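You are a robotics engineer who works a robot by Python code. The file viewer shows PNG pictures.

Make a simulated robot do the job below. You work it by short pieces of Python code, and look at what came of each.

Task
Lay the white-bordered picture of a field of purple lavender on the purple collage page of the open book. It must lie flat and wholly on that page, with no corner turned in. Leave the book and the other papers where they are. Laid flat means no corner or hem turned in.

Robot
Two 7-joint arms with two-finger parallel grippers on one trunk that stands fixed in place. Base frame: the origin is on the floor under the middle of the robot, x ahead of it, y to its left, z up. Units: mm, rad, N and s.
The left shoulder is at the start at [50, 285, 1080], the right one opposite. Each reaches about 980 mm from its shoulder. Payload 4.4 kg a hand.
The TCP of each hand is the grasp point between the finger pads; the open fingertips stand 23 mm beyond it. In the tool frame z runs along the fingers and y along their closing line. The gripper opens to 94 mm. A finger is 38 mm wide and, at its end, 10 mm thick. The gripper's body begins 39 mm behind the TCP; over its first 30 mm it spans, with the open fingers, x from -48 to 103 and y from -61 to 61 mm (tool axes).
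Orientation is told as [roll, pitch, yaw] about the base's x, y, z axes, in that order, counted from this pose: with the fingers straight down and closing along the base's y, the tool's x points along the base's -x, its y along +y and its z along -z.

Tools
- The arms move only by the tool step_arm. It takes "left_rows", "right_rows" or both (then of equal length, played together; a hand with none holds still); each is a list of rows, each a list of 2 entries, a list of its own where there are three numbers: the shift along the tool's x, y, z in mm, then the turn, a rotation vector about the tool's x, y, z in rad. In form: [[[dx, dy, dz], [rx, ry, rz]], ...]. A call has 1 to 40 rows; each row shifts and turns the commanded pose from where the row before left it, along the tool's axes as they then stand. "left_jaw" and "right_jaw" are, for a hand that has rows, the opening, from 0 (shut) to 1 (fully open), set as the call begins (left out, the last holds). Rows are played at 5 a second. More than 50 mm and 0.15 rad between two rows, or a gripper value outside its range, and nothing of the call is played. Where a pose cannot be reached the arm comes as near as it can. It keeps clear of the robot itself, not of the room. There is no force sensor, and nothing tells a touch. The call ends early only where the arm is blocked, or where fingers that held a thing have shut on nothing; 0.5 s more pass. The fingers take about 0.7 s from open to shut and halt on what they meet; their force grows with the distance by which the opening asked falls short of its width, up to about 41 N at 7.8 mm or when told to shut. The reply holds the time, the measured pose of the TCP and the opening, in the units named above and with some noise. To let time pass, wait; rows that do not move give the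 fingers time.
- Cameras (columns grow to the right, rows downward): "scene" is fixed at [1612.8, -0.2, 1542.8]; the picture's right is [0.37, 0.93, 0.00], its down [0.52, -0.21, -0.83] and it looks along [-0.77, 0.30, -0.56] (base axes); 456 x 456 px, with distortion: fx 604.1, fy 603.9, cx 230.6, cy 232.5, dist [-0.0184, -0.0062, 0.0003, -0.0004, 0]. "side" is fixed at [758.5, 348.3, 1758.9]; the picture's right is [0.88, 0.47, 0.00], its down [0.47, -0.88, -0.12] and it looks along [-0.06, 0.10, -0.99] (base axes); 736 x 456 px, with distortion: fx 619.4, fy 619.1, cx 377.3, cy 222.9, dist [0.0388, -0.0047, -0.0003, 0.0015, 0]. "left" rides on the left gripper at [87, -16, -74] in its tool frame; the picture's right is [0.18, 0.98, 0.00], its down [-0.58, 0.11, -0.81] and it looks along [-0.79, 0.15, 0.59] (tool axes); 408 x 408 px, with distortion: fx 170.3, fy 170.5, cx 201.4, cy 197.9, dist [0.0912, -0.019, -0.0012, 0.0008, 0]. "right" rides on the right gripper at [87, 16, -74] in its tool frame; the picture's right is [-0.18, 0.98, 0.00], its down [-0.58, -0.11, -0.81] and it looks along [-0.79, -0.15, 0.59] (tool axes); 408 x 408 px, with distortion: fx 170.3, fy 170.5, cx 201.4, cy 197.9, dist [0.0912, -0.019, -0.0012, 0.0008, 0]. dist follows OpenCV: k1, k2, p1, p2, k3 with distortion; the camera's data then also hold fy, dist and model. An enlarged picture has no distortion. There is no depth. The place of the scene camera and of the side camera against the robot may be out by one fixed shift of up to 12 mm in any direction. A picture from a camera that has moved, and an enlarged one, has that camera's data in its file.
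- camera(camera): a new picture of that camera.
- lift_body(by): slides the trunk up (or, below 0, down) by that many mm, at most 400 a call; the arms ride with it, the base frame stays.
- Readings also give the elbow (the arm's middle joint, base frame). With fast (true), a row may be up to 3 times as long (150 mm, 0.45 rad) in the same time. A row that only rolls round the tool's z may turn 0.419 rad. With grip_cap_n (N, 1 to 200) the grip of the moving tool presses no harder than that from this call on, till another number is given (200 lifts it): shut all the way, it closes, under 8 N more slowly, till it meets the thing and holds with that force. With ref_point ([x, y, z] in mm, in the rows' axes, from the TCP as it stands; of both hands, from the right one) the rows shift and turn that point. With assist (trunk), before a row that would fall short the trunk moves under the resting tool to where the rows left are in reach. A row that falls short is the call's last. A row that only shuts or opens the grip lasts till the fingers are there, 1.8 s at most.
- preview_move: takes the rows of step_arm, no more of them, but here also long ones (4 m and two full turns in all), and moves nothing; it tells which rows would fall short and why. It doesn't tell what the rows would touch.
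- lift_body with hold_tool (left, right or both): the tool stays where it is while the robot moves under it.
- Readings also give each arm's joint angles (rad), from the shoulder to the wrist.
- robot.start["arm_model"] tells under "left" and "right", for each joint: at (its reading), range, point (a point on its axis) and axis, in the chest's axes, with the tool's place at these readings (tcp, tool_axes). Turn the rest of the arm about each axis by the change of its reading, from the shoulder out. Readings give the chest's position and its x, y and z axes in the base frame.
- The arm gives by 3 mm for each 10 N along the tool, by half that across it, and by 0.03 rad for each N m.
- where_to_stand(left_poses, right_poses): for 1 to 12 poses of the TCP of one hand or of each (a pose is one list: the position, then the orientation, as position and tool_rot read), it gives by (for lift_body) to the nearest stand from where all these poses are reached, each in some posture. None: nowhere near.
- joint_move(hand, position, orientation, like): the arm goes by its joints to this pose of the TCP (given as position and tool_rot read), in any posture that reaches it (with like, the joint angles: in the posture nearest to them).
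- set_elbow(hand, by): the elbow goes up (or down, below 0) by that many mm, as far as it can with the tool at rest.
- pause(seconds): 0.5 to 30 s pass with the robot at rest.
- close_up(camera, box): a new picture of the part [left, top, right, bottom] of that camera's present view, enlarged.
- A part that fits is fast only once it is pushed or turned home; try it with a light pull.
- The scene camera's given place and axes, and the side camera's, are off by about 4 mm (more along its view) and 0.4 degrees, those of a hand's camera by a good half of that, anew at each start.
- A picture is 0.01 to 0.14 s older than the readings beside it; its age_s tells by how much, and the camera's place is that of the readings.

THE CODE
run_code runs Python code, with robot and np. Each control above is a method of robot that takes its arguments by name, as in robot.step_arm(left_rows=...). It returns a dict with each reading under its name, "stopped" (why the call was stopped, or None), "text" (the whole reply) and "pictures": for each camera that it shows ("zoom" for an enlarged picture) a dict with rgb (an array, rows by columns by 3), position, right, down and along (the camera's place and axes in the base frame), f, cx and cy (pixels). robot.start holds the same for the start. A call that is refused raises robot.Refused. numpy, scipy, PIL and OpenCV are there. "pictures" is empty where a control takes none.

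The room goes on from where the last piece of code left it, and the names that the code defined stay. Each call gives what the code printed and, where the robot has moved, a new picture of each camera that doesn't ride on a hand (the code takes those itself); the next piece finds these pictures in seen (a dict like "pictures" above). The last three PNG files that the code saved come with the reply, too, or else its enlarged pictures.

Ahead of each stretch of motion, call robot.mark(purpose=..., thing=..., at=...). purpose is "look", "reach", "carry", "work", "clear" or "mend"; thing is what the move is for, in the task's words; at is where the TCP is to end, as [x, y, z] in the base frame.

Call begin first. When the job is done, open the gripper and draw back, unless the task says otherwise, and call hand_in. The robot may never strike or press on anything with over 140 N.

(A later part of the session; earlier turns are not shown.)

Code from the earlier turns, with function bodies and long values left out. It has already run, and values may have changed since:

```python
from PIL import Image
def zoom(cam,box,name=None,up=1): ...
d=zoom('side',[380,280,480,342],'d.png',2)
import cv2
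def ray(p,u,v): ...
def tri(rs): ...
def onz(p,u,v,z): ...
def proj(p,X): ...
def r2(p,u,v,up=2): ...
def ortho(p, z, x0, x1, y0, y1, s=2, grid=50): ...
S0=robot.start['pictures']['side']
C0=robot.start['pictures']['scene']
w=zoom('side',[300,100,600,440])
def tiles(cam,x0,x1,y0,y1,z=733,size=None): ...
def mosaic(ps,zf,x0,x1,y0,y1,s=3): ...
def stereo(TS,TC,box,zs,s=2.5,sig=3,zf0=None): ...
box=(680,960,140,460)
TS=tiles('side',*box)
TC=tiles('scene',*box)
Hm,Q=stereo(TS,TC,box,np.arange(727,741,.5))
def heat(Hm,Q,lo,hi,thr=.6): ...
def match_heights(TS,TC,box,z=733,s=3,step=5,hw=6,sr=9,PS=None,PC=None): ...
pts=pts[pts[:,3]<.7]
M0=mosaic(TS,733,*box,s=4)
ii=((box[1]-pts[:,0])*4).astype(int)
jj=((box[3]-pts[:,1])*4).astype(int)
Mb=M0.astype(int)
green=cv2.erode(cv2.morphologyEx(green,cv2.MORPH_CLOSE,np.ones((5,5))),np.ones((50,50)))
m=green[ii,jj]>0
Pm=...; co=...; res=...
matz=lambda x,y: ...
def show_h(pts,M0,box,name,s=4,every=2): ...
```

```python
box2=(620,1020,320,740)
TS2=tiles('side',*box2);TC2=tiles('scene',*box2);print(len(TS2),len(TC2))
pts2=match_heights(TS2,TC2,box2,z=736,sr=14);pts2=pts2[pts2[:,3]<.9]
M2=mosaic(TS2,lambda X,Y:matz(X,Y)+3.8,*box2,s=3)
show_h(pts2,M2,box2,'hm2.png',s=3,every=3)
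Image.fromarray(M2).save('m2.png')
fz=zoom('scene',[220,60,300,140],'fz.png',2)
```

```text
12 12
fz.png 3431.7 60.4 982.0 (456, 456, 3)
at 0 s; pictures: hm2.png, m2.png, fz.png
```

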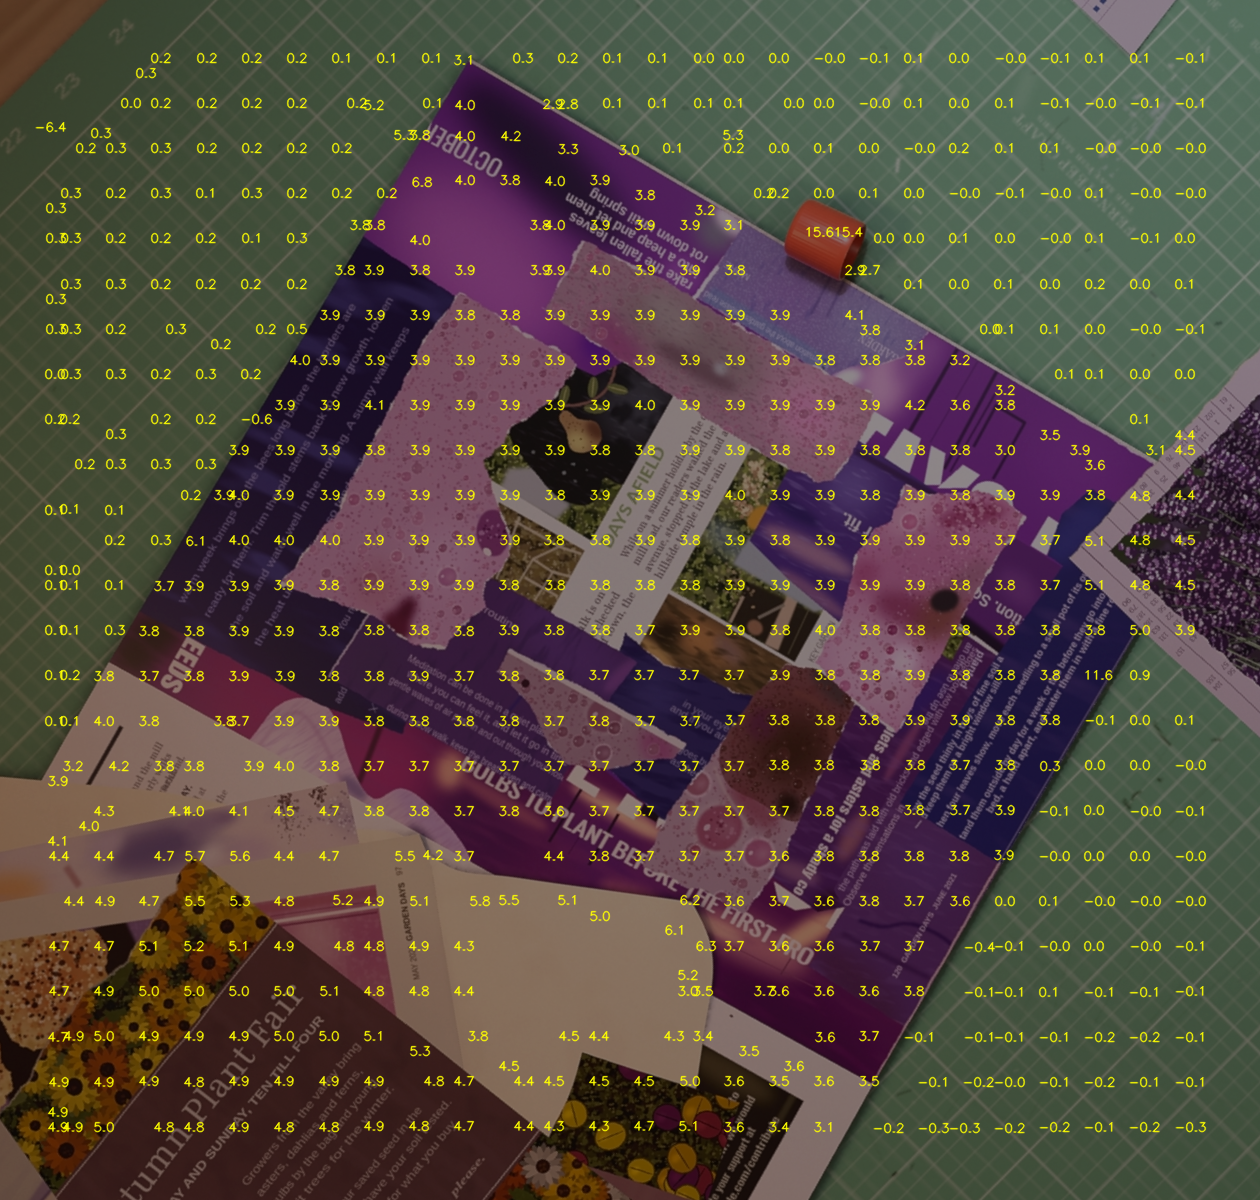

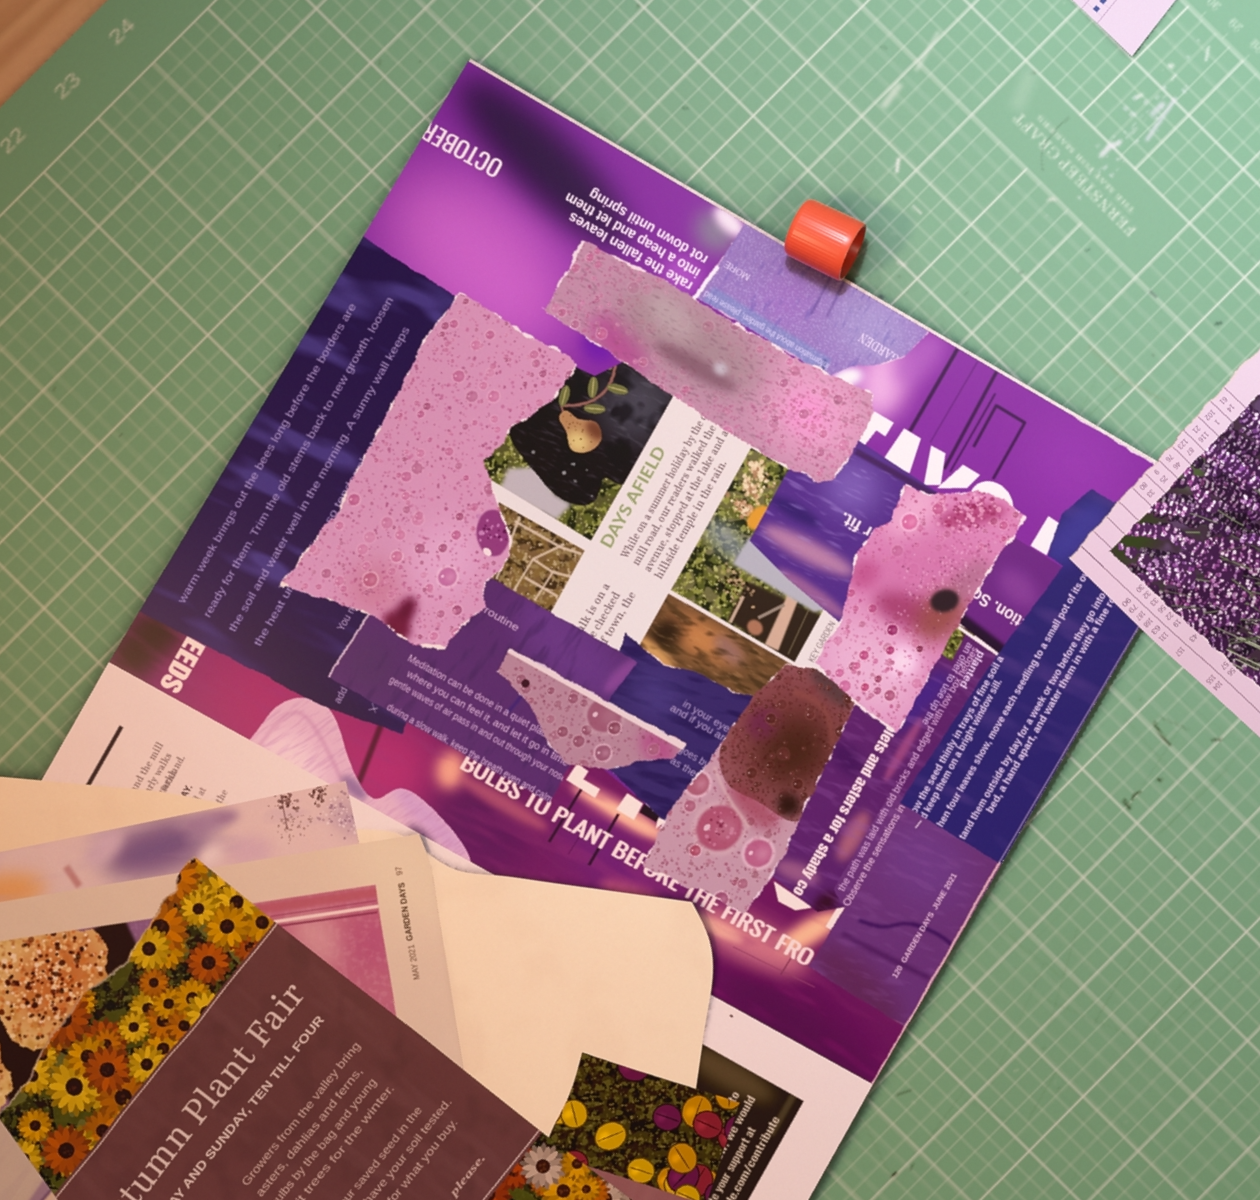

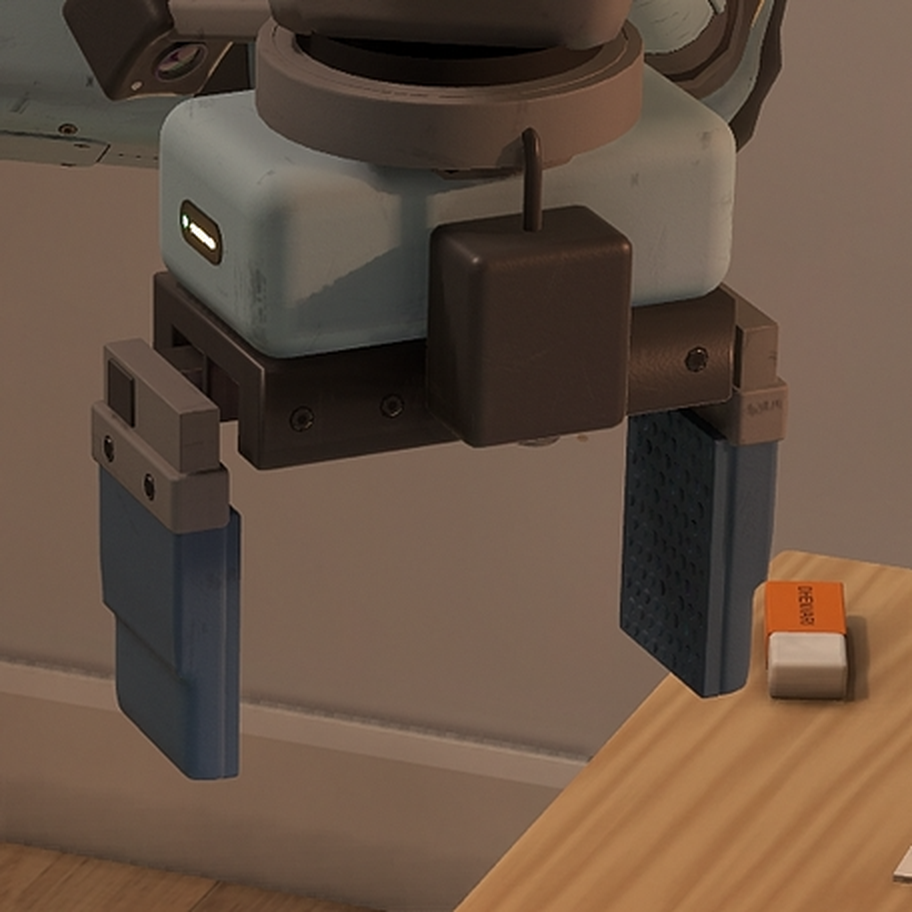

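```python
from scipy.spatial.transform import Rotation as Rot
np.set_printoptions(precision=2,suppress=True)
RD=np.diag([-1.,1,-1])
def Rof(rpy): return Rot.from_euler('xyz',rpy).as_matrix()@RD
def read(n=1,hand='left'):
    rs=[robot.camera(camera=hand) for _ in range(n)]
    return rs
rs=read(8)
print(rs[0]['text'])
for r_ in rs: print(r_.get('left_position'),r_.get('left_tool_rot'),r_['pictures']['left']['position'],r_.get('t'))
f2=zoom('side',[115,0,295,135],'f2.png',2)
f3=zoom('scene',[20,120,110,210],'f3.png',2)
f4=zoom('side',[80,365,200,456],'f4.png',2)
```

```text
taken
None None [ 414.   490.2 1111.9] None
None None [ 414.   490.2 1111.9] None
None None [ 414.   490.2 1111.9] None
None None [ 414.   490.2 1111.9] None
None None [ 414.   490.2 1111.9] None
None None [ 414.   490.2 1111.9] None
None None [ 414.   490.2 1111.9] None
None None [ 414.   490.2 1111.9] None
f2.png 2092.9 947.1 749.4 (454, 736, 3)
f3.png 3045.2 1064.4 569.3 (456, 456, 3)
f4.png 3107.8 1550.1 -707.6 (454, 736, 3)
at 0 s; pictures: f2.png, f3.png, f4.png
```

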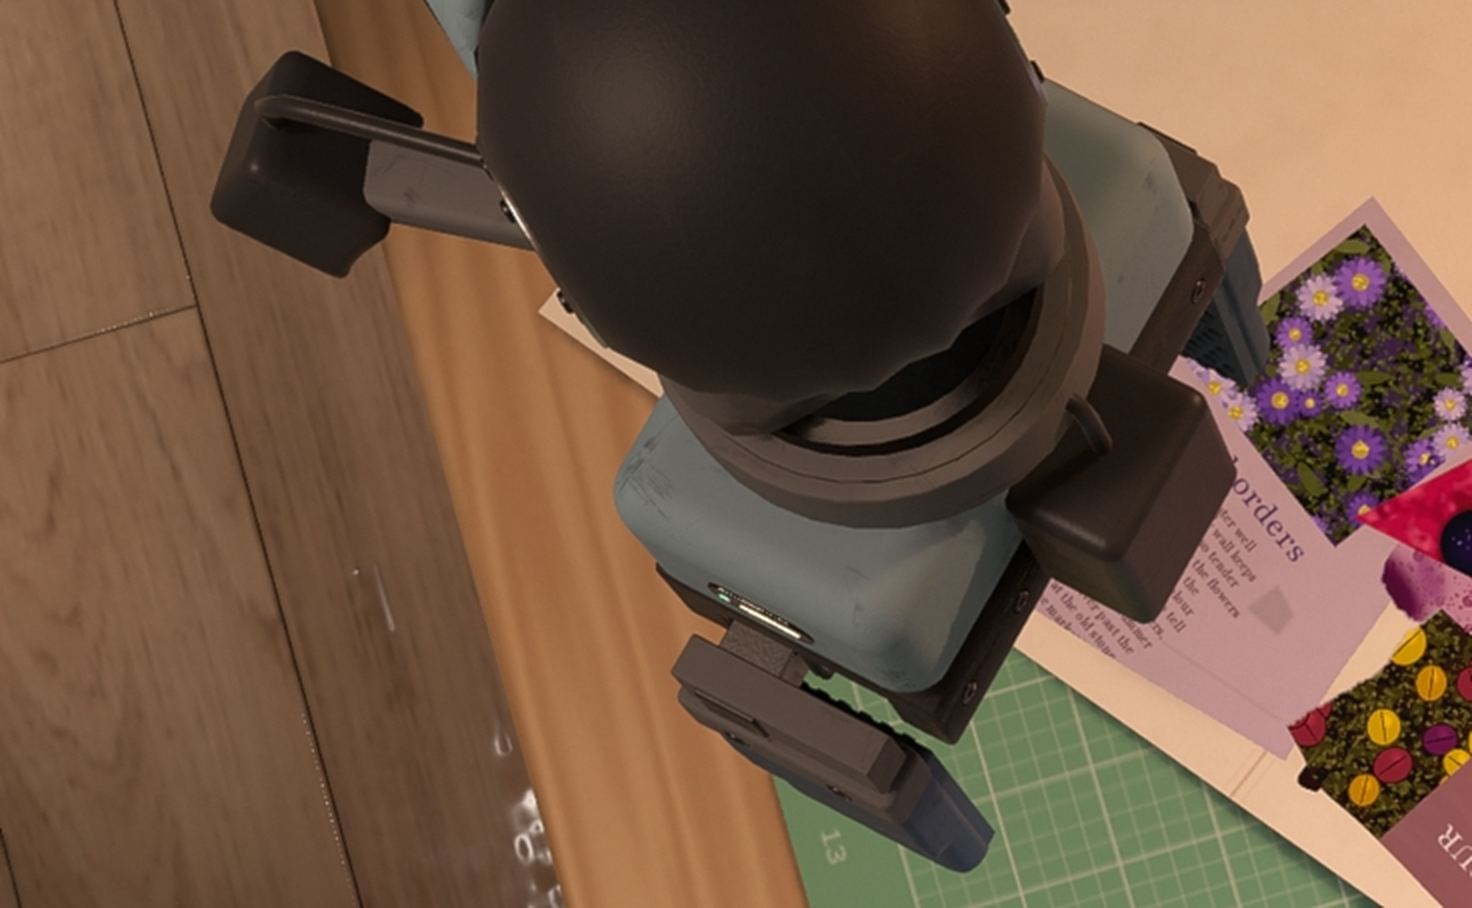

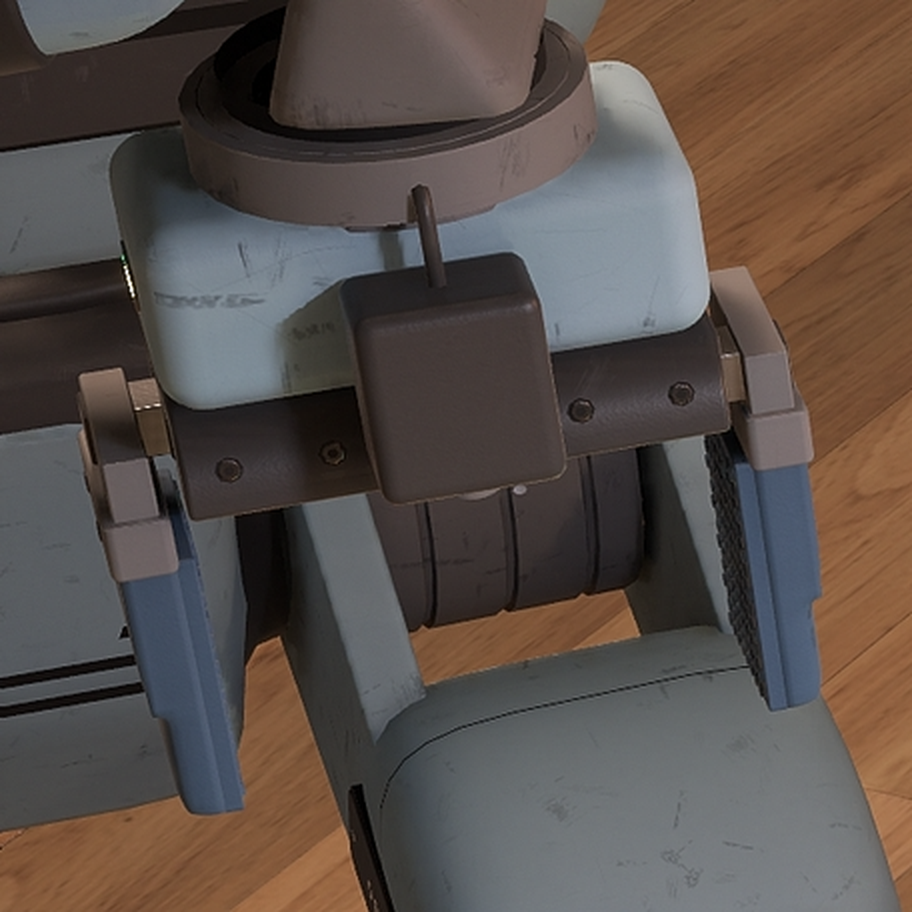

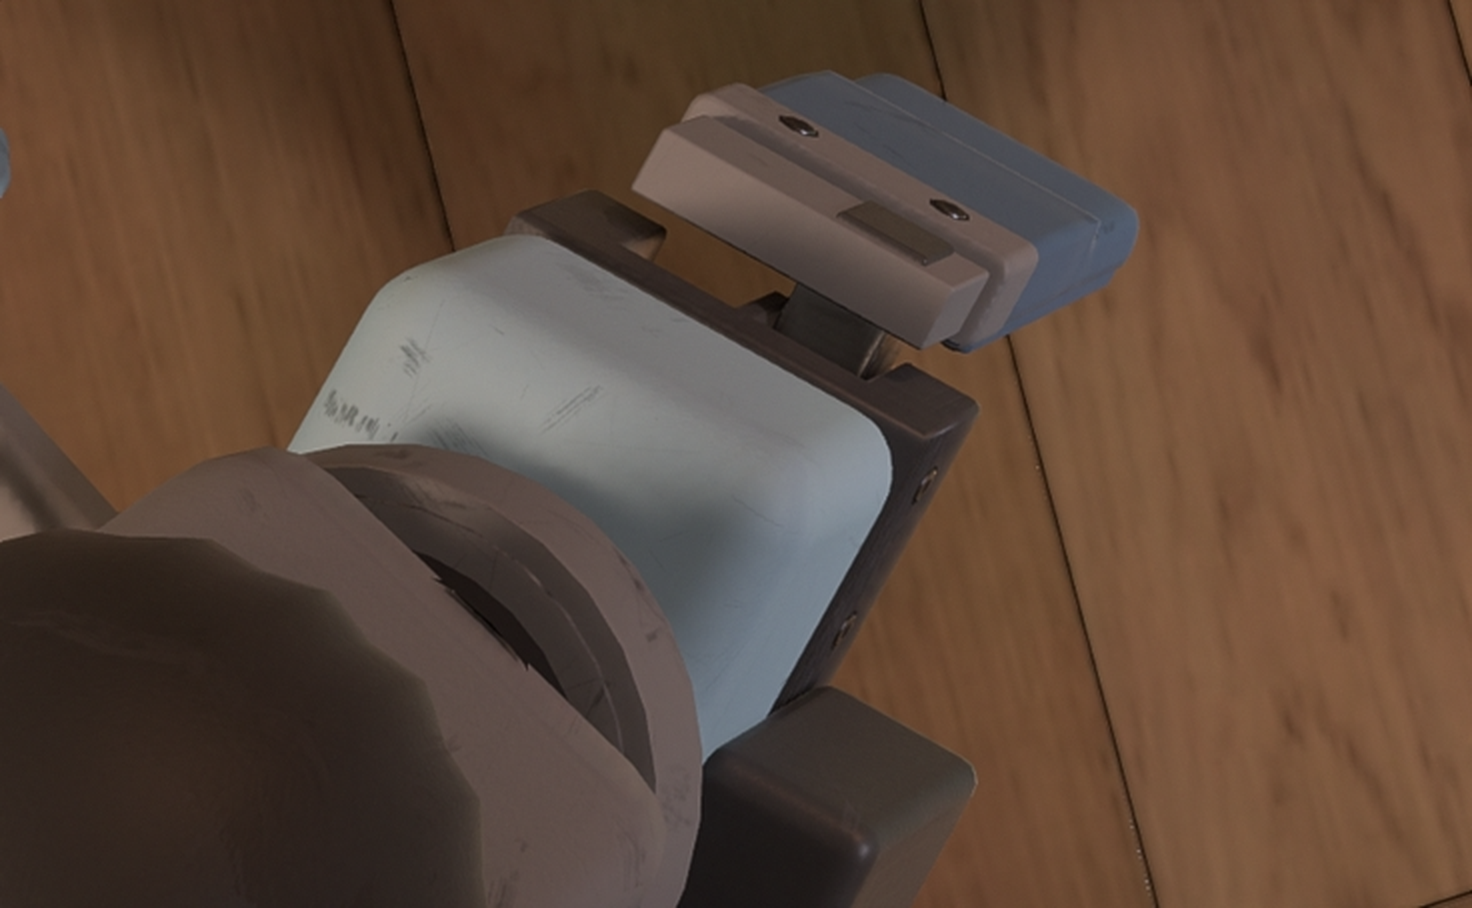

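```python
PL=np.array([502.05,507.1,1039.8]);PR=np.array([584.2,81.8,1002.3])
print('L screw1',tri([r2(fz,302,419),r2(f2,970,692)]))
print('L screw2',tri([r2(fz,392,406),r2(f2,1022,601)]))
print('L screw4',tri([r2(fz,697,360),r2(f2,1200,291)]))
print('R screw4',tri([r2(f3,681,394),r2(f4,926,485)]))
print('R screw3',tri([r2(f3,581,410),r2(f4,846,629)]))
def resid(p,u,v,X):
    o,d=r2(p,u,v);X=np.array(X,float);e=o+d*((X-o)@d)-X
    return e,round(e@p['right'],2),round(e@p['down'],2)
print(resid(fz,239,777,PL+[19,-47,-23]))
print(resid(fz,705,698,PL+[19,47,-23]))
print(resid(fz,620,627,PL+[-19,47,-23]))
print(resid(f3,245,809,PR+[19,-47,-23]))
print(resid(f3,771,711,PR+[19,47,-23]))
# hand cameras vs the fixed pair, on table features
def hand_zoom(hand,X,half=35):
    p=robot.camera(camera=hand)['pictures'][hand]
    u,v=proj(p,X)[0]
    return robot.close_up(camera=hand,box=[int(max(u-half,0)),int(max(v-half,0)),int(min(u+half,408)),int(min(v+half,408))])['pictures']['zoom']
hl=hand_zoom('left',[780,500,735],45);hr=hand_zoom('right',[800,400,735],45)
bx=(640,960,220,620)
Image.fromarray(np.hstack([ortho(hl,735,*bx,s=1.5),ortho(hr,735,*bx,s=1.5),ortho(w,735,*bx,s=1.5)])).save('cmp.png')
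```

```text
L screw1 (array([ 516.7 ,  467.74, 1069.78]), [0.27, 0.27])
L screw2 (array([ 516.54,  485.75, 1069.61]), [0.34, 0.34])
L screw4 (array([ 516.31,  547.81, 1069.54]), [0.57, 0.57])
R screw4 (array([ 602.96,  117.  , 1034.29]), [0.32, 0.32])
R screw3 (array([ 603.04,   99.15, 1034.51]), [0.29, 0.29])
(array([  2.91,  -7.36, -12.08]), np.float64(-5.78), np.float64(13.02))
(array([  3.02,  -5.56, -11.79]), np.float64(-4.07), np.float64(12.47))
(array([  3.18,  -5.73, -12.5 ]), np.float64(-4.16), np.float64(13.18))
(array([ 5.36, -5.98, -9.7 ]), np.float64(-3.6), np.float64(12.06))
(array([ 5.07, -4.43, -9.85]), np.float64(-2.26), np.float64(11.71))
at 0 s; pictures: cmp.png
```

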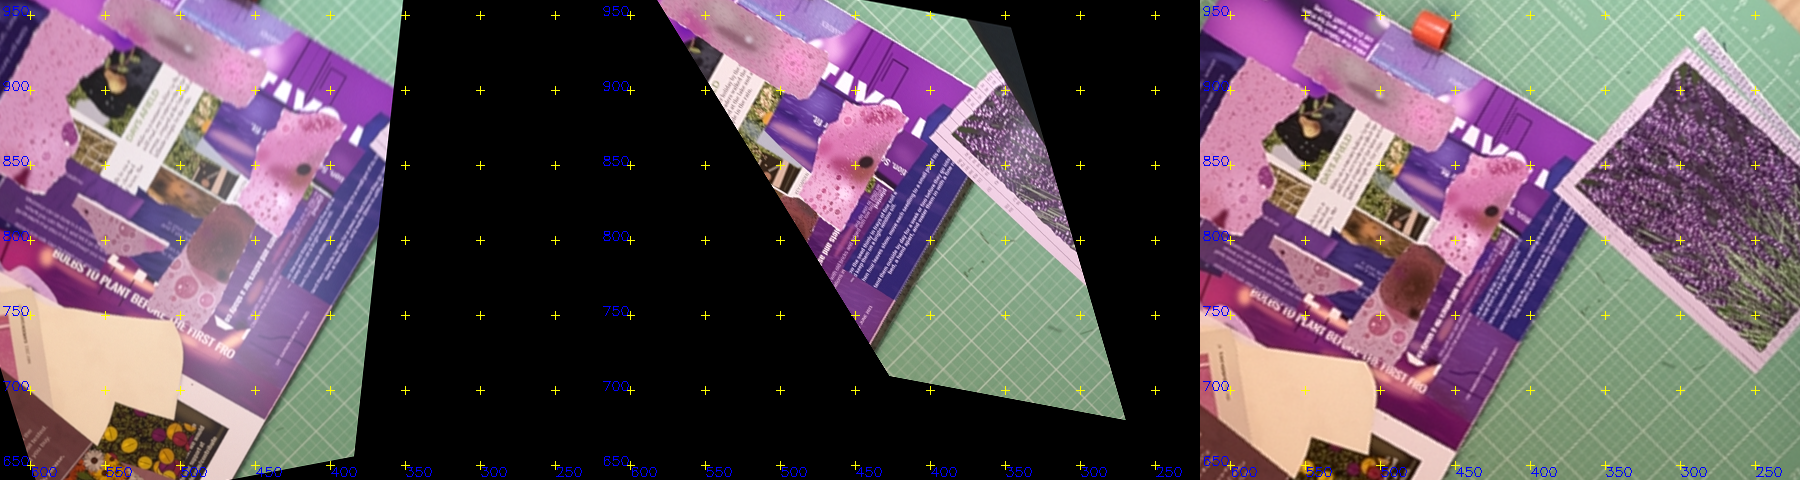

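```python
def plane_matches(Tref,zref,Tm,zm,box,s=1.5,step=20,hw=14,sr=22,thr=.75):
    g=lambda I,q:cv2.GaussianBlur(I,(0,0),q)
    A0=mosaic(Tref,zref,*box,s=s*2);B0=mosaic(Tm,zm,*box,s=s*2)
    A0=cv2.resize(A0,None,fx=.5,fy=.5,interpolation=cv2.INTER_AREA);B0=cv2.resize(B0,None,fx=.5,fy=.5,interpolation=cv2.INTER_AREA)
    A=A0.astype(np.float32).mean(2);B=B0.astype(np.float32).mean(2);mb=B>0;ma=A>0
    A=g(A,1)-g(A,8);B=g(B,1)-g(B,8)
    h=int(hw*s);r=int(sr*s);out=[]
    for i in range(h+r,A.shape[0]-h-r,int(step*s)):
        for j in range(h+r,A.shape[1]-h-r,int(step*s)):
            T=A[i-h:i+h+1,j-h:j+h+1]
            if T.std()<3 or not ma[i-h:i+h+1,j-h:j+h+1].all(): continue
            M=cv2.matchTemplate(B[i-h-r:i+h+r+1,j-h-r:j+h+r+1],T,cv2.TM_CCOEFF_NORMED)
            k,l=np.unravel_index(M.argmax(),M.shape)
            if M[k,l]<thr or min(k,l)==0 or max(k,l)==2*r: continue
            if not mb[i+k-r-h:i+k-r+h,j+l-r-h:j+l-r+h].all(): continue
            dk=.5*(M[k-1,l]-M[k+1,l])/(M[k-1,l]-2*M[k,l]+M[k+1,l]);dl=.5*(M[k,l-1]-M[k,l+1])/(M[k,l-1]-2*M[k,l]+M[k,l+1])
            Pa=np.array([box[1]-(i+.5)/s,box[3]-(j+.5)/s,zref]);Pb=Pa-np.array([k+dk-r,l+dl-r,0])/s;Pb[2]=zm
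            out.append([*Pa,*Pb])
    return np.array(out)
page0=np.array([[999.5,583.5],[799,704],[659.5,449.5],[860,340]],np.float32)
def on_page(m): return m[[cv2.pointPolygonTest(page0,(float(p[0]),float(p[1])),True)>22 and p[1]>405 and p[0]>735 for p in m]]
mL=on_page(plane_matches(TS2,735,[hl],753,box2));mR=on_page(plane_matches(TS2,735,[hr],753,box2));mC=on_page(plane_matches(TS2,735,TC2,735,box2))
print(len(mL),len(mR),len(mC),np.median(mL[:,3:]-mL[:,:3],0),np.median(mR[:,3:]-mR[:,:3],0))
g1=zoom('left',[70,110,170,230],'g1.png',2);g2=zoom('left',[235,135,345,255],'g2.png',2)
```

```text
97 24 100 [ 6.65 -5.47 18.  ] [13.44 -0.84 18.  ]
g1.png 591.4 475.7 297.1 (408, 408, 3)
g2.png 588.0 -88.7 213.3 (408, 408, 3)
at 0 s; pictures: g1.png, g2.png
```

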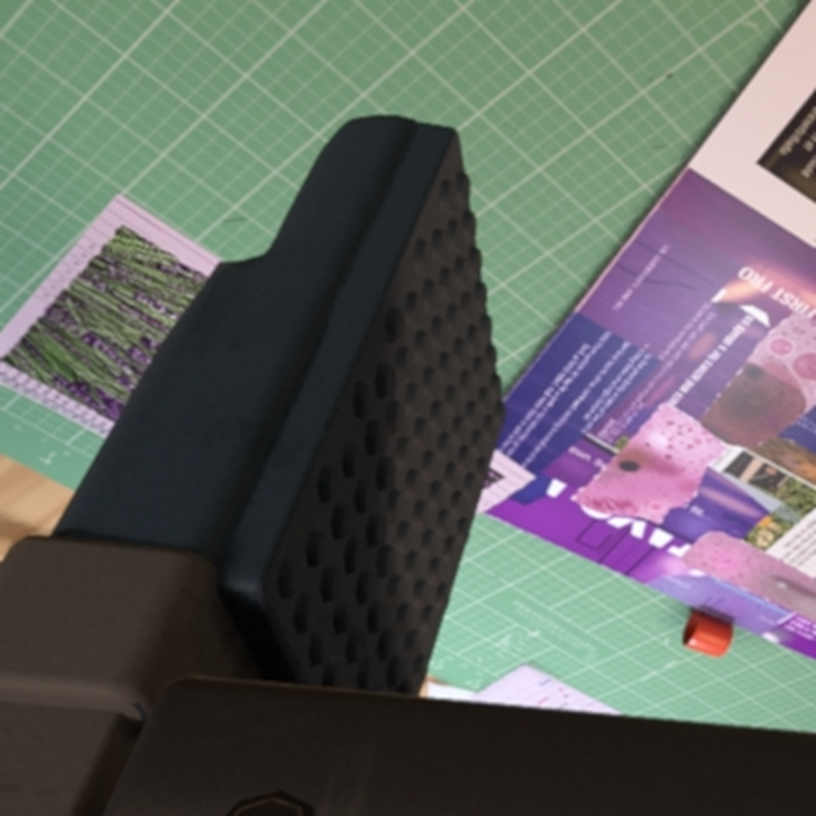

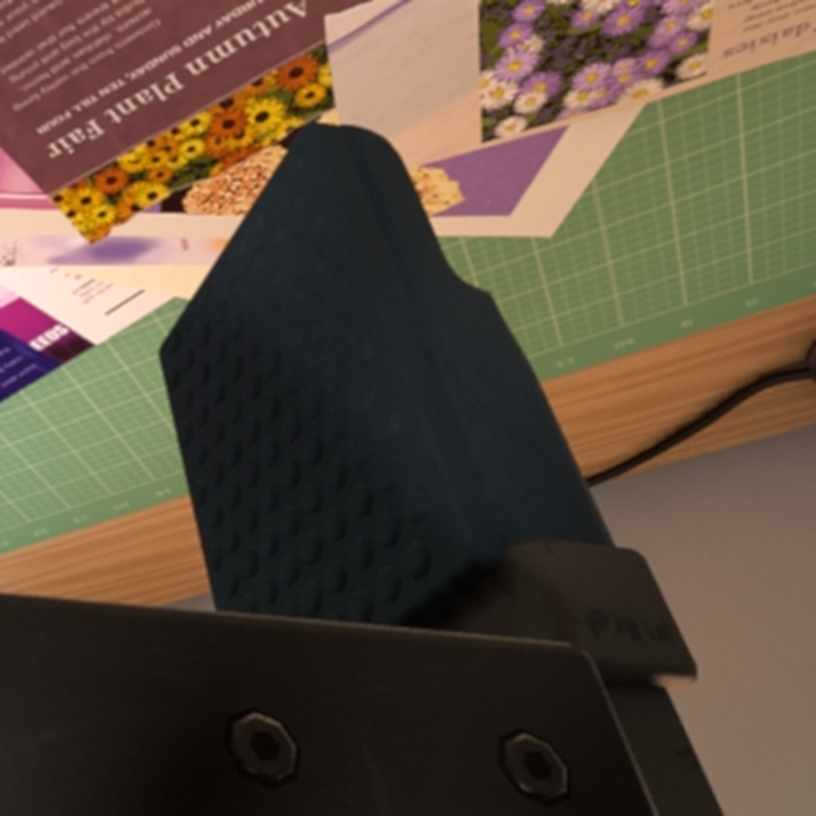

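```python
from scipy.optimize import least_squares
nrm=lambda v:v/np.linalg.norm(v,axis=-1,keepdims=True)
def corr(o,d,q,shift=0): return o+q[:3]+shift, Rot.from_rotvec(q[3:]/1000).apply(d)
def hit(o,d,z):
    d=np.atleast_2d(d);return o+d*((z-o[2])/d[:,2])[:,None]
# mat matches between the fixed cameras
mM=plane_matches(TS2+TS,731.3,TC2+TC,731.3,(620,1020,140,740),s=2,step=25,sr=5,thr=.8)
MM=mosaic(TS2+TS,731.3,620,1020,140,740,s=1).astype(int)
gm=cv2.erode(cv2.morphologyEx(((MM[...,1]>MM[...,0]+3)&(MM[...,1]>100)).astype(np.uint8),cv2.MORPH_CLOSE,np.ones((3,3))),np.ones((36,36)))
mM=mM[gm[(1020-mM[:,0]).astype(int),(740-mM[:,1]).astype(int)]>0];print(len(mM))
RL=Rof(robot.start['left_tool_rot']);RR=Rof(robot.start['right_tool_rot'])
PL=np.array(robot.start['left_position']);PR=np.array(robot.start['right_position'])
def F(x,show=False):
    qs,qc,ql,qr=x[:24].reshape(4,6);sh=x[24:27];h=x[27];sx,sz,s1,s2=x[28:32]
    out=[]
    def pm(m,P,q,shift,z,sig):
        A=hit(*corr(S0['position'],nrm(m[:,:3]-S0['position']),qs,sh),z)
        B=hit(*corr(P['position'],nrm(m[:,3:]-P['position']),q,shift),z)
        if show: print('plane',(A-B)[:,:2].std(0))
        out.append((A-B)[:,:2].ravel()/sig)
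    pm(mC,C0,qc,sh,h,.4);pm(mM,C0,qc,sh,h-3.8,.4);pm(mL,hl,ql,0,h,.6);pm(mR,hr,qr,0,h,.6)
    def pt(p,u,v,X,q,shift,sig):
        o,d=corr(*r2(p,u,v),q,shift);e=o+d*((X-o)@d)-X
        if show: print(e)
        out.append(e/sig)
    tl=lambda *v:PL+RL@np.array(v);tr=lambda *v:PR+RR@np.array(v)
    pt(fz,239,777,tl(-18.5,-47,22.7),qc,sh,1);pt(fz,705,698,tl(-18.5,47,22.7),qc,sh,1);pt(fz,620,627,tl(18.5,47,22.7),qc,sh,1)
    pt(f3,245,809,tr(-18.5,-47,22.7),qc,sh,1);pt(f3,771,711,tr(-18.5,47,22.7),qc,sh,1)
    for (u,v,u2,v2,y) in [(302,419,970,692,-s1),(392,406,1022,601,-s2),(697,360,1200,291,s1)]:
        pt(fz,u,v,tl(-sx,y,sz),qc,sh,1);pt(f2,u2,v2,tl(-sx,y,sz),qs,sh,1)
    for (u,v,u2,v2,y) in [(681,394,926,485,s1),(581,410,846,629,s2)]:
        pt(f3,u,v,tr(-sx,y,sz),qc,sh,1);pt(f4,u2,v2,tr(-sx,y,sz),qs,sh,1)
    pt(f2,995,832,tl(-18.5,-47,22.7),qs,sh,1)
    pt(g1,456,128,tl(18.5,-47,22.7),ql,0,.6);pt(g1,505,410,tl(-18.5,-47,22.7),ql,0,.6)
    pt(g2,308,123,tl(18.5,47,22.7),ql,0,.6);pt(g2,159,352,tl(-18.5,47,22.7),ql,0,.6)
    pt(g2,263,747,tl(sx,s2,sz),ql,0,.5);pt(g2,535,765,tl(sx,s1,sz),ql,0,.5)
    out+= [qs/[4,4,6,7,7,7],qc/[6,4,5,7,7,7],ql/[2.5,2.5,2.5,4,4,4],qr/[2.5,2.5,2.5,4,4,4],sh/7]
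    return np.concatenate(out)
x0=np.r_[np.zeros(27),753,20,-48,40,22]
sol=least_squares(F,x0,loss='soft_l1');xs=sol.x
cov=np.linalg.inv(sol.jac.T@sol.jac)
print(xs[:24].reshape(4,6),xs[24:],np.sqrt(np.diag(cov))[24:]);F(xs,True)
def fix(p,x=None):
    x=xs if x is None else x
    q=x[:6] if abs(p['position'][0]-758.5)<1 else x[6:12]
    R=Rot.from_rotvec(q[3:]/1000);p=dict(p);p['position']=p['position']+q[:3]+x[24:27]
    for k in('right','down','along'):p[k]=R.apply(p[k])
    return p
def true_xy(P,dz=0):
    o,d_=corr(S0['position'],nrm(np.array(P,float)-S0['position']),xs[:6],xs[24:27]);return hit(o,d_,xs[27]+dz)[0]
print(true_xy([834,383.2,736.6],1.3))
```

```text
65
[[ 1.85  1.26  3.02 -2.36 -1.21 -4.3 ]
 [-0.85 -0.73  0.1   1.83  8.23 -3.1 ]
 [ 1.91  1.81  2.1   2.29 -0.05  1.39]
 [-2.09  1.19  0.32  2.57  2.62  1.01]] [  4.88   1.5    4.64 755.88  26.69 -48.3   39.41  21.75] [3.65 2.97 3.86 0.6  0.65 0.61 0.42 0.48]
plane [0.11 0.08]
plane [0.05 0.06]
plane [0.18 0.17]
plane [0.06 0.11]
[-0.17 -1.03 -0.54]
[ 0.56  0.95 -0.16]
[ 0.34  0.49 -0.21]
[-0.01 -0.72 -0.03]
[ 0.19  1.29 -0.04]
[-0.13 -0.14  0.18]
[ 0.04 -0.   -0.01]
[-0.08 -0.12  0.06]
[ 0.06  0.05 -0.01]
[-0.06 -0.14 -0.04]
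[ 0.23 -0.01 -0.08]
[-0.09  0.22  0.25]
[ 0.29  0.15 -0.11]
[-0.19  0.15  0.41]
[ 0.23  0.11 -0.09]
[ 0.39 -1.26 -0.31]
[-0.07 -0.77  0.21]
[-0.64 -0.63 -0.48]
[-0.12  0.64  0.34]
[-0.15  0.75  0.34]
[ 0.05 -0.08  0.01]
[ 0.02 -0.09 -0.14]
[841.14 382.81 757.18]
at 0 s; pictures: none, as the robot has not moved
```

```python
ZP=xs[27]
def m2pt(u,v):
    x=1020-(v+.5)/3;y=740-(u+.5)/3;return true_xy([x,y,matz(x,y)+3.8])[:2]
p_top=m2pt(470,60);p_sp_top=m2pt(109,662);p_sp_bot=m2pt(872,1083)
U=nrm(p_sp_top-p_sp_bot);V=np.array([-U[1],U[0]])
O=p_top-(p_sp_top-p_sp_bot)
uv=lambda P:np.array([(np.array(P)[...,:2]-O)@U,(np.array(P)[...,:2]-O)@V]).T
xy=lambda u,v:O+u*U+v*V
print('O',O,'ang',np.degrees(np.arctan2(U[1],U[0])),uv(p_top),uv(p_sp_top),uv(p_sp_bot))
A=true_xy([834,383.2,736.6],1.3)[:2];B=true_xy([930.3,294.3,732.5],-3.5)[:2];Cc=true_xy([808.3,162.4,731.4],-3.5)[:2];D=true_xy([711.5,248.3,730.7],-3.5)[:2]
pic0=np.array([A,B,Cc,D]);print(pic0,uv(pic0))
print('cap',uv(m2pt(785,246)),uv(m2pt(843,278)),'folder',uv(m2pt(697,902)),uv(m2pt(345,782)),uv(m2pt(712,960)))
print('cross',uv(m2pt(1155,456)),uv(m2pt(1140,627)))
Sf=fix(S0);Cf=fix(C0)
Image.fromarray(ortho(fix(d),ZP+1,800,900,315,415,s=8,grid=10)).save('corner.png')
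def Rt(yaw,tilt): return Rof([0,-np.radians(tilt),np.radians(yaw)])
def rows_from(P0,R0,poses):
    rows=[]
    for P,R in poses:
        rows.append([(R0.T@(P-P0)).tolist(),Rot.from_matrix(R0.T@R).as_rotvec().tolist()]);P0,R0=P,R
    return rows
TIP=np.array([19,0,23.])
for tilt in (0,10,15,20,25):
    ps=[]
    for c_,yaw in (([843,364,ZP+1],0),([800,480,ZP+1],12),([835,600,ZP+1],12)):
        R=Rt(yaw,tilt);ps.append((np.array(c_)-R@TIP,R))
    print(tilt,ps[-1][0],robot.preview_move(left_rows=rows_from(PL,RL,ps))['text'])
```

```text
O [866.46 329.64] ang 60.865304258044695 [286.15   0.  ] [293.64 230.58] [  7.5  230.58]
[[841.14 382.81]
 [936.04 294.56]
 [814.84 164.87]
 [719.66 250.21]] [[  34.12   48.  ]
 [   3.23  -77.85]
 [-169.05  -35.14]
 [-140.85   89.55]]
cap [165.77   3.52] [143.96   3.52] folder [ 86.55 206.34] [206.76 227.65] [ 73.02 220.61]
cross [25.74  5.21] [ 2.85 56.9 ]
0 [853.58 603.95 779.88] left hand would fall short: row 1, 3 (row 1: the arm is stretched; short by 7.0 mm and 0.0 rad; no clear posture reaches the last pose from here; with assist the robot looks for a place from which the rows are in reach)
10 [849.4  603.06 782.83] left hand would fall short: row 3 (row 3: joint 4 at its end (1 is at the shoulder); short by 38.0 mm and 0.0 rad; no clear posture reaches the last pose from here; with assist the robot looks for a place from which the rows are in reach)
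15 [847.13 602.58 784.01] left hand would fall short: row 3 (row 3: joint 4 at its end (1 is at the shoulder); short by 12.0 mm and 0.0 rad; the last pose is in reach with the trunk moved by -50.0 mm; with assist the robot looks for a place from which the rows are in reach)
20 [844.77 602.08 784.99] every row is in reach
25 [842.34 601.56 785.75] every row is in reach
at 0 s; pictures: scene, side, corner.png
```

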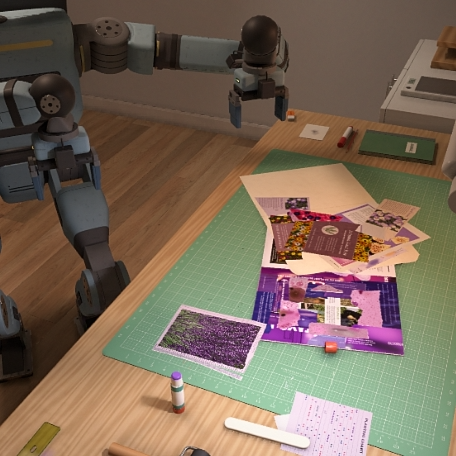

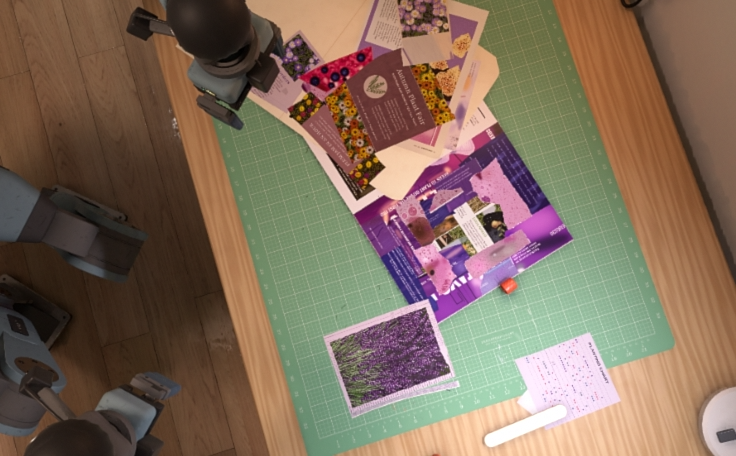

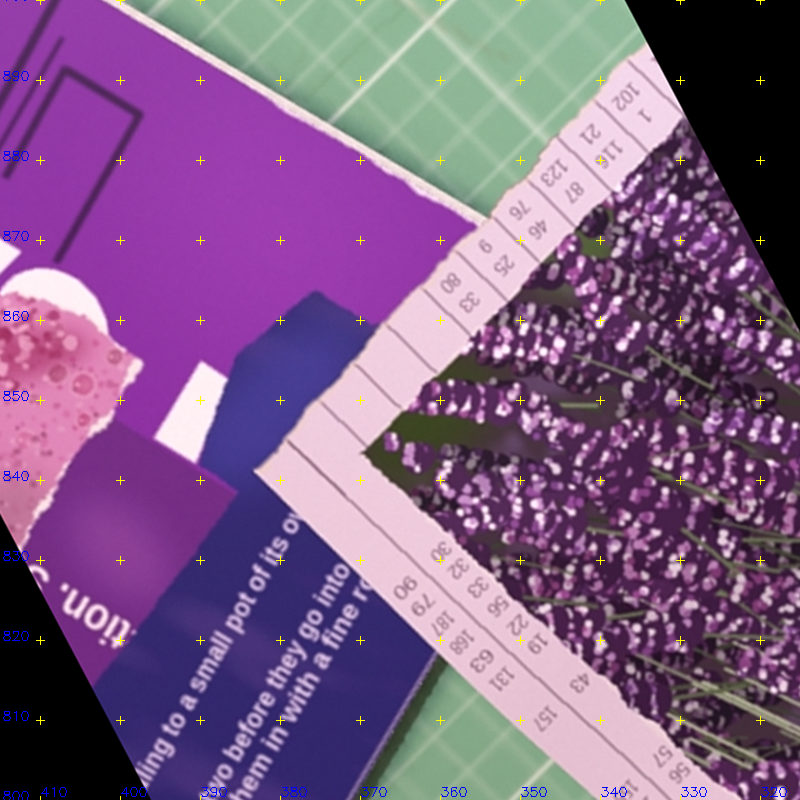

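```python
U=nrm(p_top-np.array([872.5,353.5]));V=np.array([-U[1],U[0]])
O=p_top+U*((np.array([818.7,360.3])-p_top)@U)
print('O',O,np.degrees(np.arctan2(U[1],U[0])),uv(p_top),uv(p_sp_top),uv(p_sp_bot),uv(pic0))
cmdP=np.array([501.8,506.8,1039.2]);cmdR=Rof([0,0,0])
log=[]
def play(poses,**kw):
    global cmdP,cmdR
    rows=rows_from(cmdP,cmdR,poses)
    r=robot.step_arm(left_rows=rows,**kw)
    cmdP,cmdR=poses[-1]
    log.append((cmdP,cmdR,r))
    print(r['text']);print('stopped',r['stopped'],'cmd',cmdP,'err',np.array(r['left_position'])-cmdP)
    return r
def ease(n,a=.3):
    t=np.linspace(0,1,2001);v=np.minimum(1,np.minimum(t,1-t)/a);v=np.sin(v*np.pi/2);s=np.cumsum(v);s/=s[-1]
    return np.interp(np.arange(1,n+1)/n,t,s)
def bez(cp,ss):
    from math import comb
    cp=np.array(cp,float);n=len(cp)-1;t=np.linspace(0,1,1001)[:,None]
    c=sum(comb(n,k)*t**k*(1-t)**(n-k)*cp[k] for k in range(n+1))
    L=np.r_[0,np.cumsum(np.linalg.norm(np.diff(c,axis=0),axis=1))]
    return np.stack([np.interp(np.array(ss)*L[-1],L,c[:,i]) for i in range(c.shape[1])],1)
TILT=30;YAW0=5
R1=Rt(YAW0,TILT);P1=np.array([847,360,ZP+14])-R1@TIP
ss=ease(14)
Ps=bez([cmdP,P1+[-30,10,130],P1],ss)
rv=Rot.from_matrix(cmdR.T@R1).as_rotvec()
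poses=[(P,cmdR@Rot.from_rotvec(rv*min(1,s/.95)).as_matrix()) for P,s in zip(Ps,ss)]
rows=rows_from(cmdP,cmdR,poses);print([round(np.linalg.norm(r_[0])) for r_ in rows])
pv=robot.preview_move(left_rows=rows)['text'];print(pv)
if 'every row' in pv:
    robot.mark(purpose='reach',thing='white-bordered picture of purple lavender',at=(P1-[0,0,14]).tolist())
    r=play(poses,left_jaw=0)
    h1=robot.camera(camera='left')['pictures']['left']
    Image.fromarray(h1['rgb']).resize((816,816),Image.LANCZOS).save('h.png')
    hz=zoom('left',[155,100,245,190],'hz.png',2)
    sz_=zoom('scene',[215,260,305,350],'sz.png',2)
```

```text
O [861.6  335.01] 59.480963824976286 [283.91   0.  ] [285.83 230.7 ] [ -0.23 223.78] [[  30.79   41.9 ]
 [   2.95  -84.67]
 [-170.31  -46.12]
 [-145.13   79.21]]
[8, 22, 34, 41, 42, 42, 42, 42, 42, 42, 41, 34, 22, 8]
every row is in reach
t: 3.3
left_position: [851.2, 360.2, 800.2]
left_tool_rot: [0.002, -0.523, 0.083]
left_width: 0.1
left_joint angles: [1.141, 0.527, -1.045, 1.005, 0.859, -1.145, 0.503]
left_elbow: [393.1, 478.2, 933.3]
right_position: [584.4, 81.6, 1002.7]
right_tool_rot: [0.001, -0.001, 0.001]
right_width: 94.3
right_joint angles: [1.641, 0.077, -1.454, 1.396, -1.524, 1.703, -1.813]
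right_elbow: [471.6, -295.8, 1112.3]
left joints allow a turn about the tool's z of: [3.665, -3.316]
trunk travel left (down, up): [-160.0, 404.0]
chest position: [0.1, -0.9, 1079.1]
chest axes: [[1.0, -0.0001, 0.0001], [0.0001, 1.0, -0.0001], [-0.0001, 0.0001, 1.0]]
stopped None cmd [851.94 360.43 799.3 ] err [-0.74 -0.23  0.9 ]
hz.png 777.4 210.3 438.7 (408, 408, 3)
sz.png 3056.3 78.9 -139.2 (456, 456, 3)
at 3 s; pictures: scene, side, h.png, hz.png, sz.png
```

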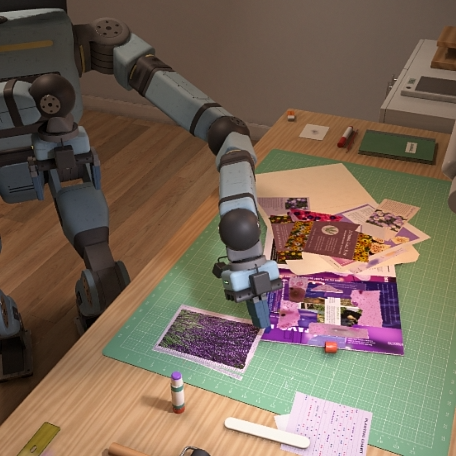

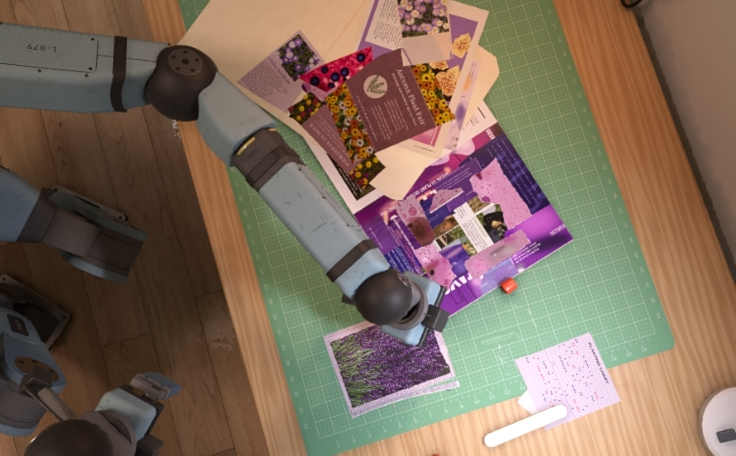

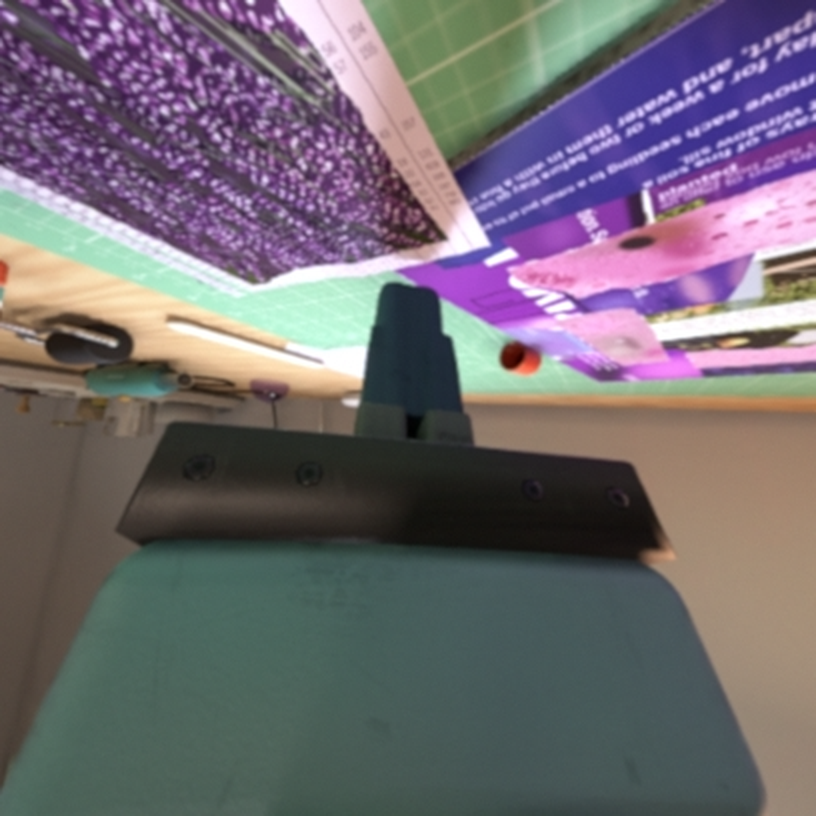

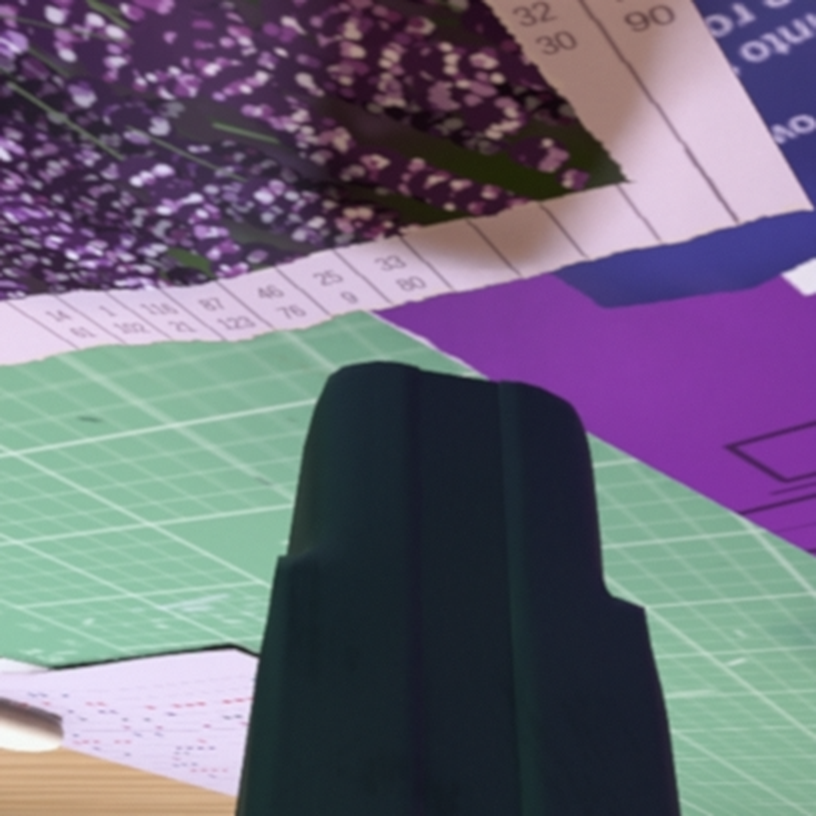

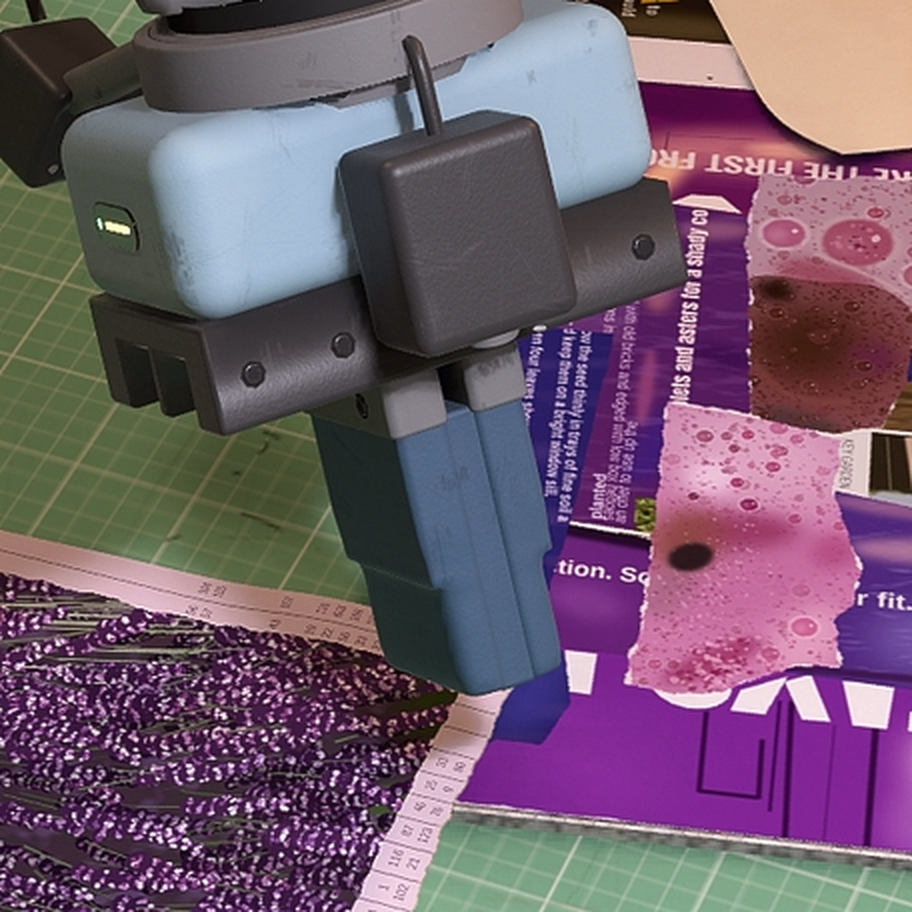

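```python
sx,szz,s1,s2=xs[28:32]
def scr(p,uvs,P,R):
    for (u,v),y in zip(uvs,(-s1,-s2,s1)): print(resid(fix(p),u,v,P+R@np.array([-sx,y,szz])))
scr(sz_,[(253,375),(343,345),(643,245)],cmdP,cmdR)
TS2f=[fix(p) for p in TS2];TSf=[fix(p) for p in TS]
# hand camera mount (tool frame) from the fit
Rq=Rot.from_rotvec(xs[15:18]/1000)
camT=RL.T@(hl['position']+xs[12:15]-PL);camA=[RL.T@Rq.apply(hl[k]) for k in('right','down','along')]
print(camT)
def handcam(p,P,R):
    p=dict(p);p['position']=P+R@camT
    for k,a_ in zip(('right','down','along'),camA):p[k]=R@a_
    return p
hw_=robot.close_up(camera='left',box=[180,0,380,200])['pictures']['zoom']
hwf=handcam(hw_,cmdP,cmdR)
bx=(770,900,330,470)
Image.fromarray(np.hstack([mosaic([hwf],ZP,*bx,s=5),mosaic(TS2f,ZP,*bx,s=5)])).save('cmp.png')
mm=plane_matches(TS2f,ZP,[hwf],ZP,(760,920,330,520),s=3,step=5,hw=6,sr=6,thr=.7)
mm=mm[(uv(mm[:,:2])[:,0]>8)&(mm[:,1]>385)]
print(len(mm),np.median(mm[:,3:]-mm[:,:3],0))
def G(q):
    return np.r_[((hit(*corr(hwf['position'],nrm(mm[:,3:]-hwf['position']),q),ZP)-mm[:,:3])[:,:2]).ravel()/.2,q[3:]/5]
s_=least_squares(G,np.zeros(6),loss='soft_l1');print(s_.x,np.abs(s_.fun).mean()*.2)
o_,d_=corr(*r2(handcam(hz,cmdP,cmdR),460,375),s_.x)
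X=cmdP+cmdR@TIP;print('tip seen',o_+d_*((X-o_)@d_),'tip cmd',X)
```

```text
(array([-0.06, -0.17, -0.01]), np.float64(-0.18), np.float64(0.02))
(array([-0.07,  0.07,  0.11]), np.float64(0.04), np.float64(-0.14))
(array([-0.2 ,  0.27,  0.38]), np.float64(0.18), np.float64(-0.47))
[ 86.37 -15.55 -73.55]
399 [-4.28 -2.55  0.  ]
[ 0.95 -0.36  1.75  4.18  2.77 -2.02] 0.1979706824919687
tip seen [848.   359.83 771.91] tip cmd [847.   360.   769.88]
at 3 s; pictures: cmp.png
```

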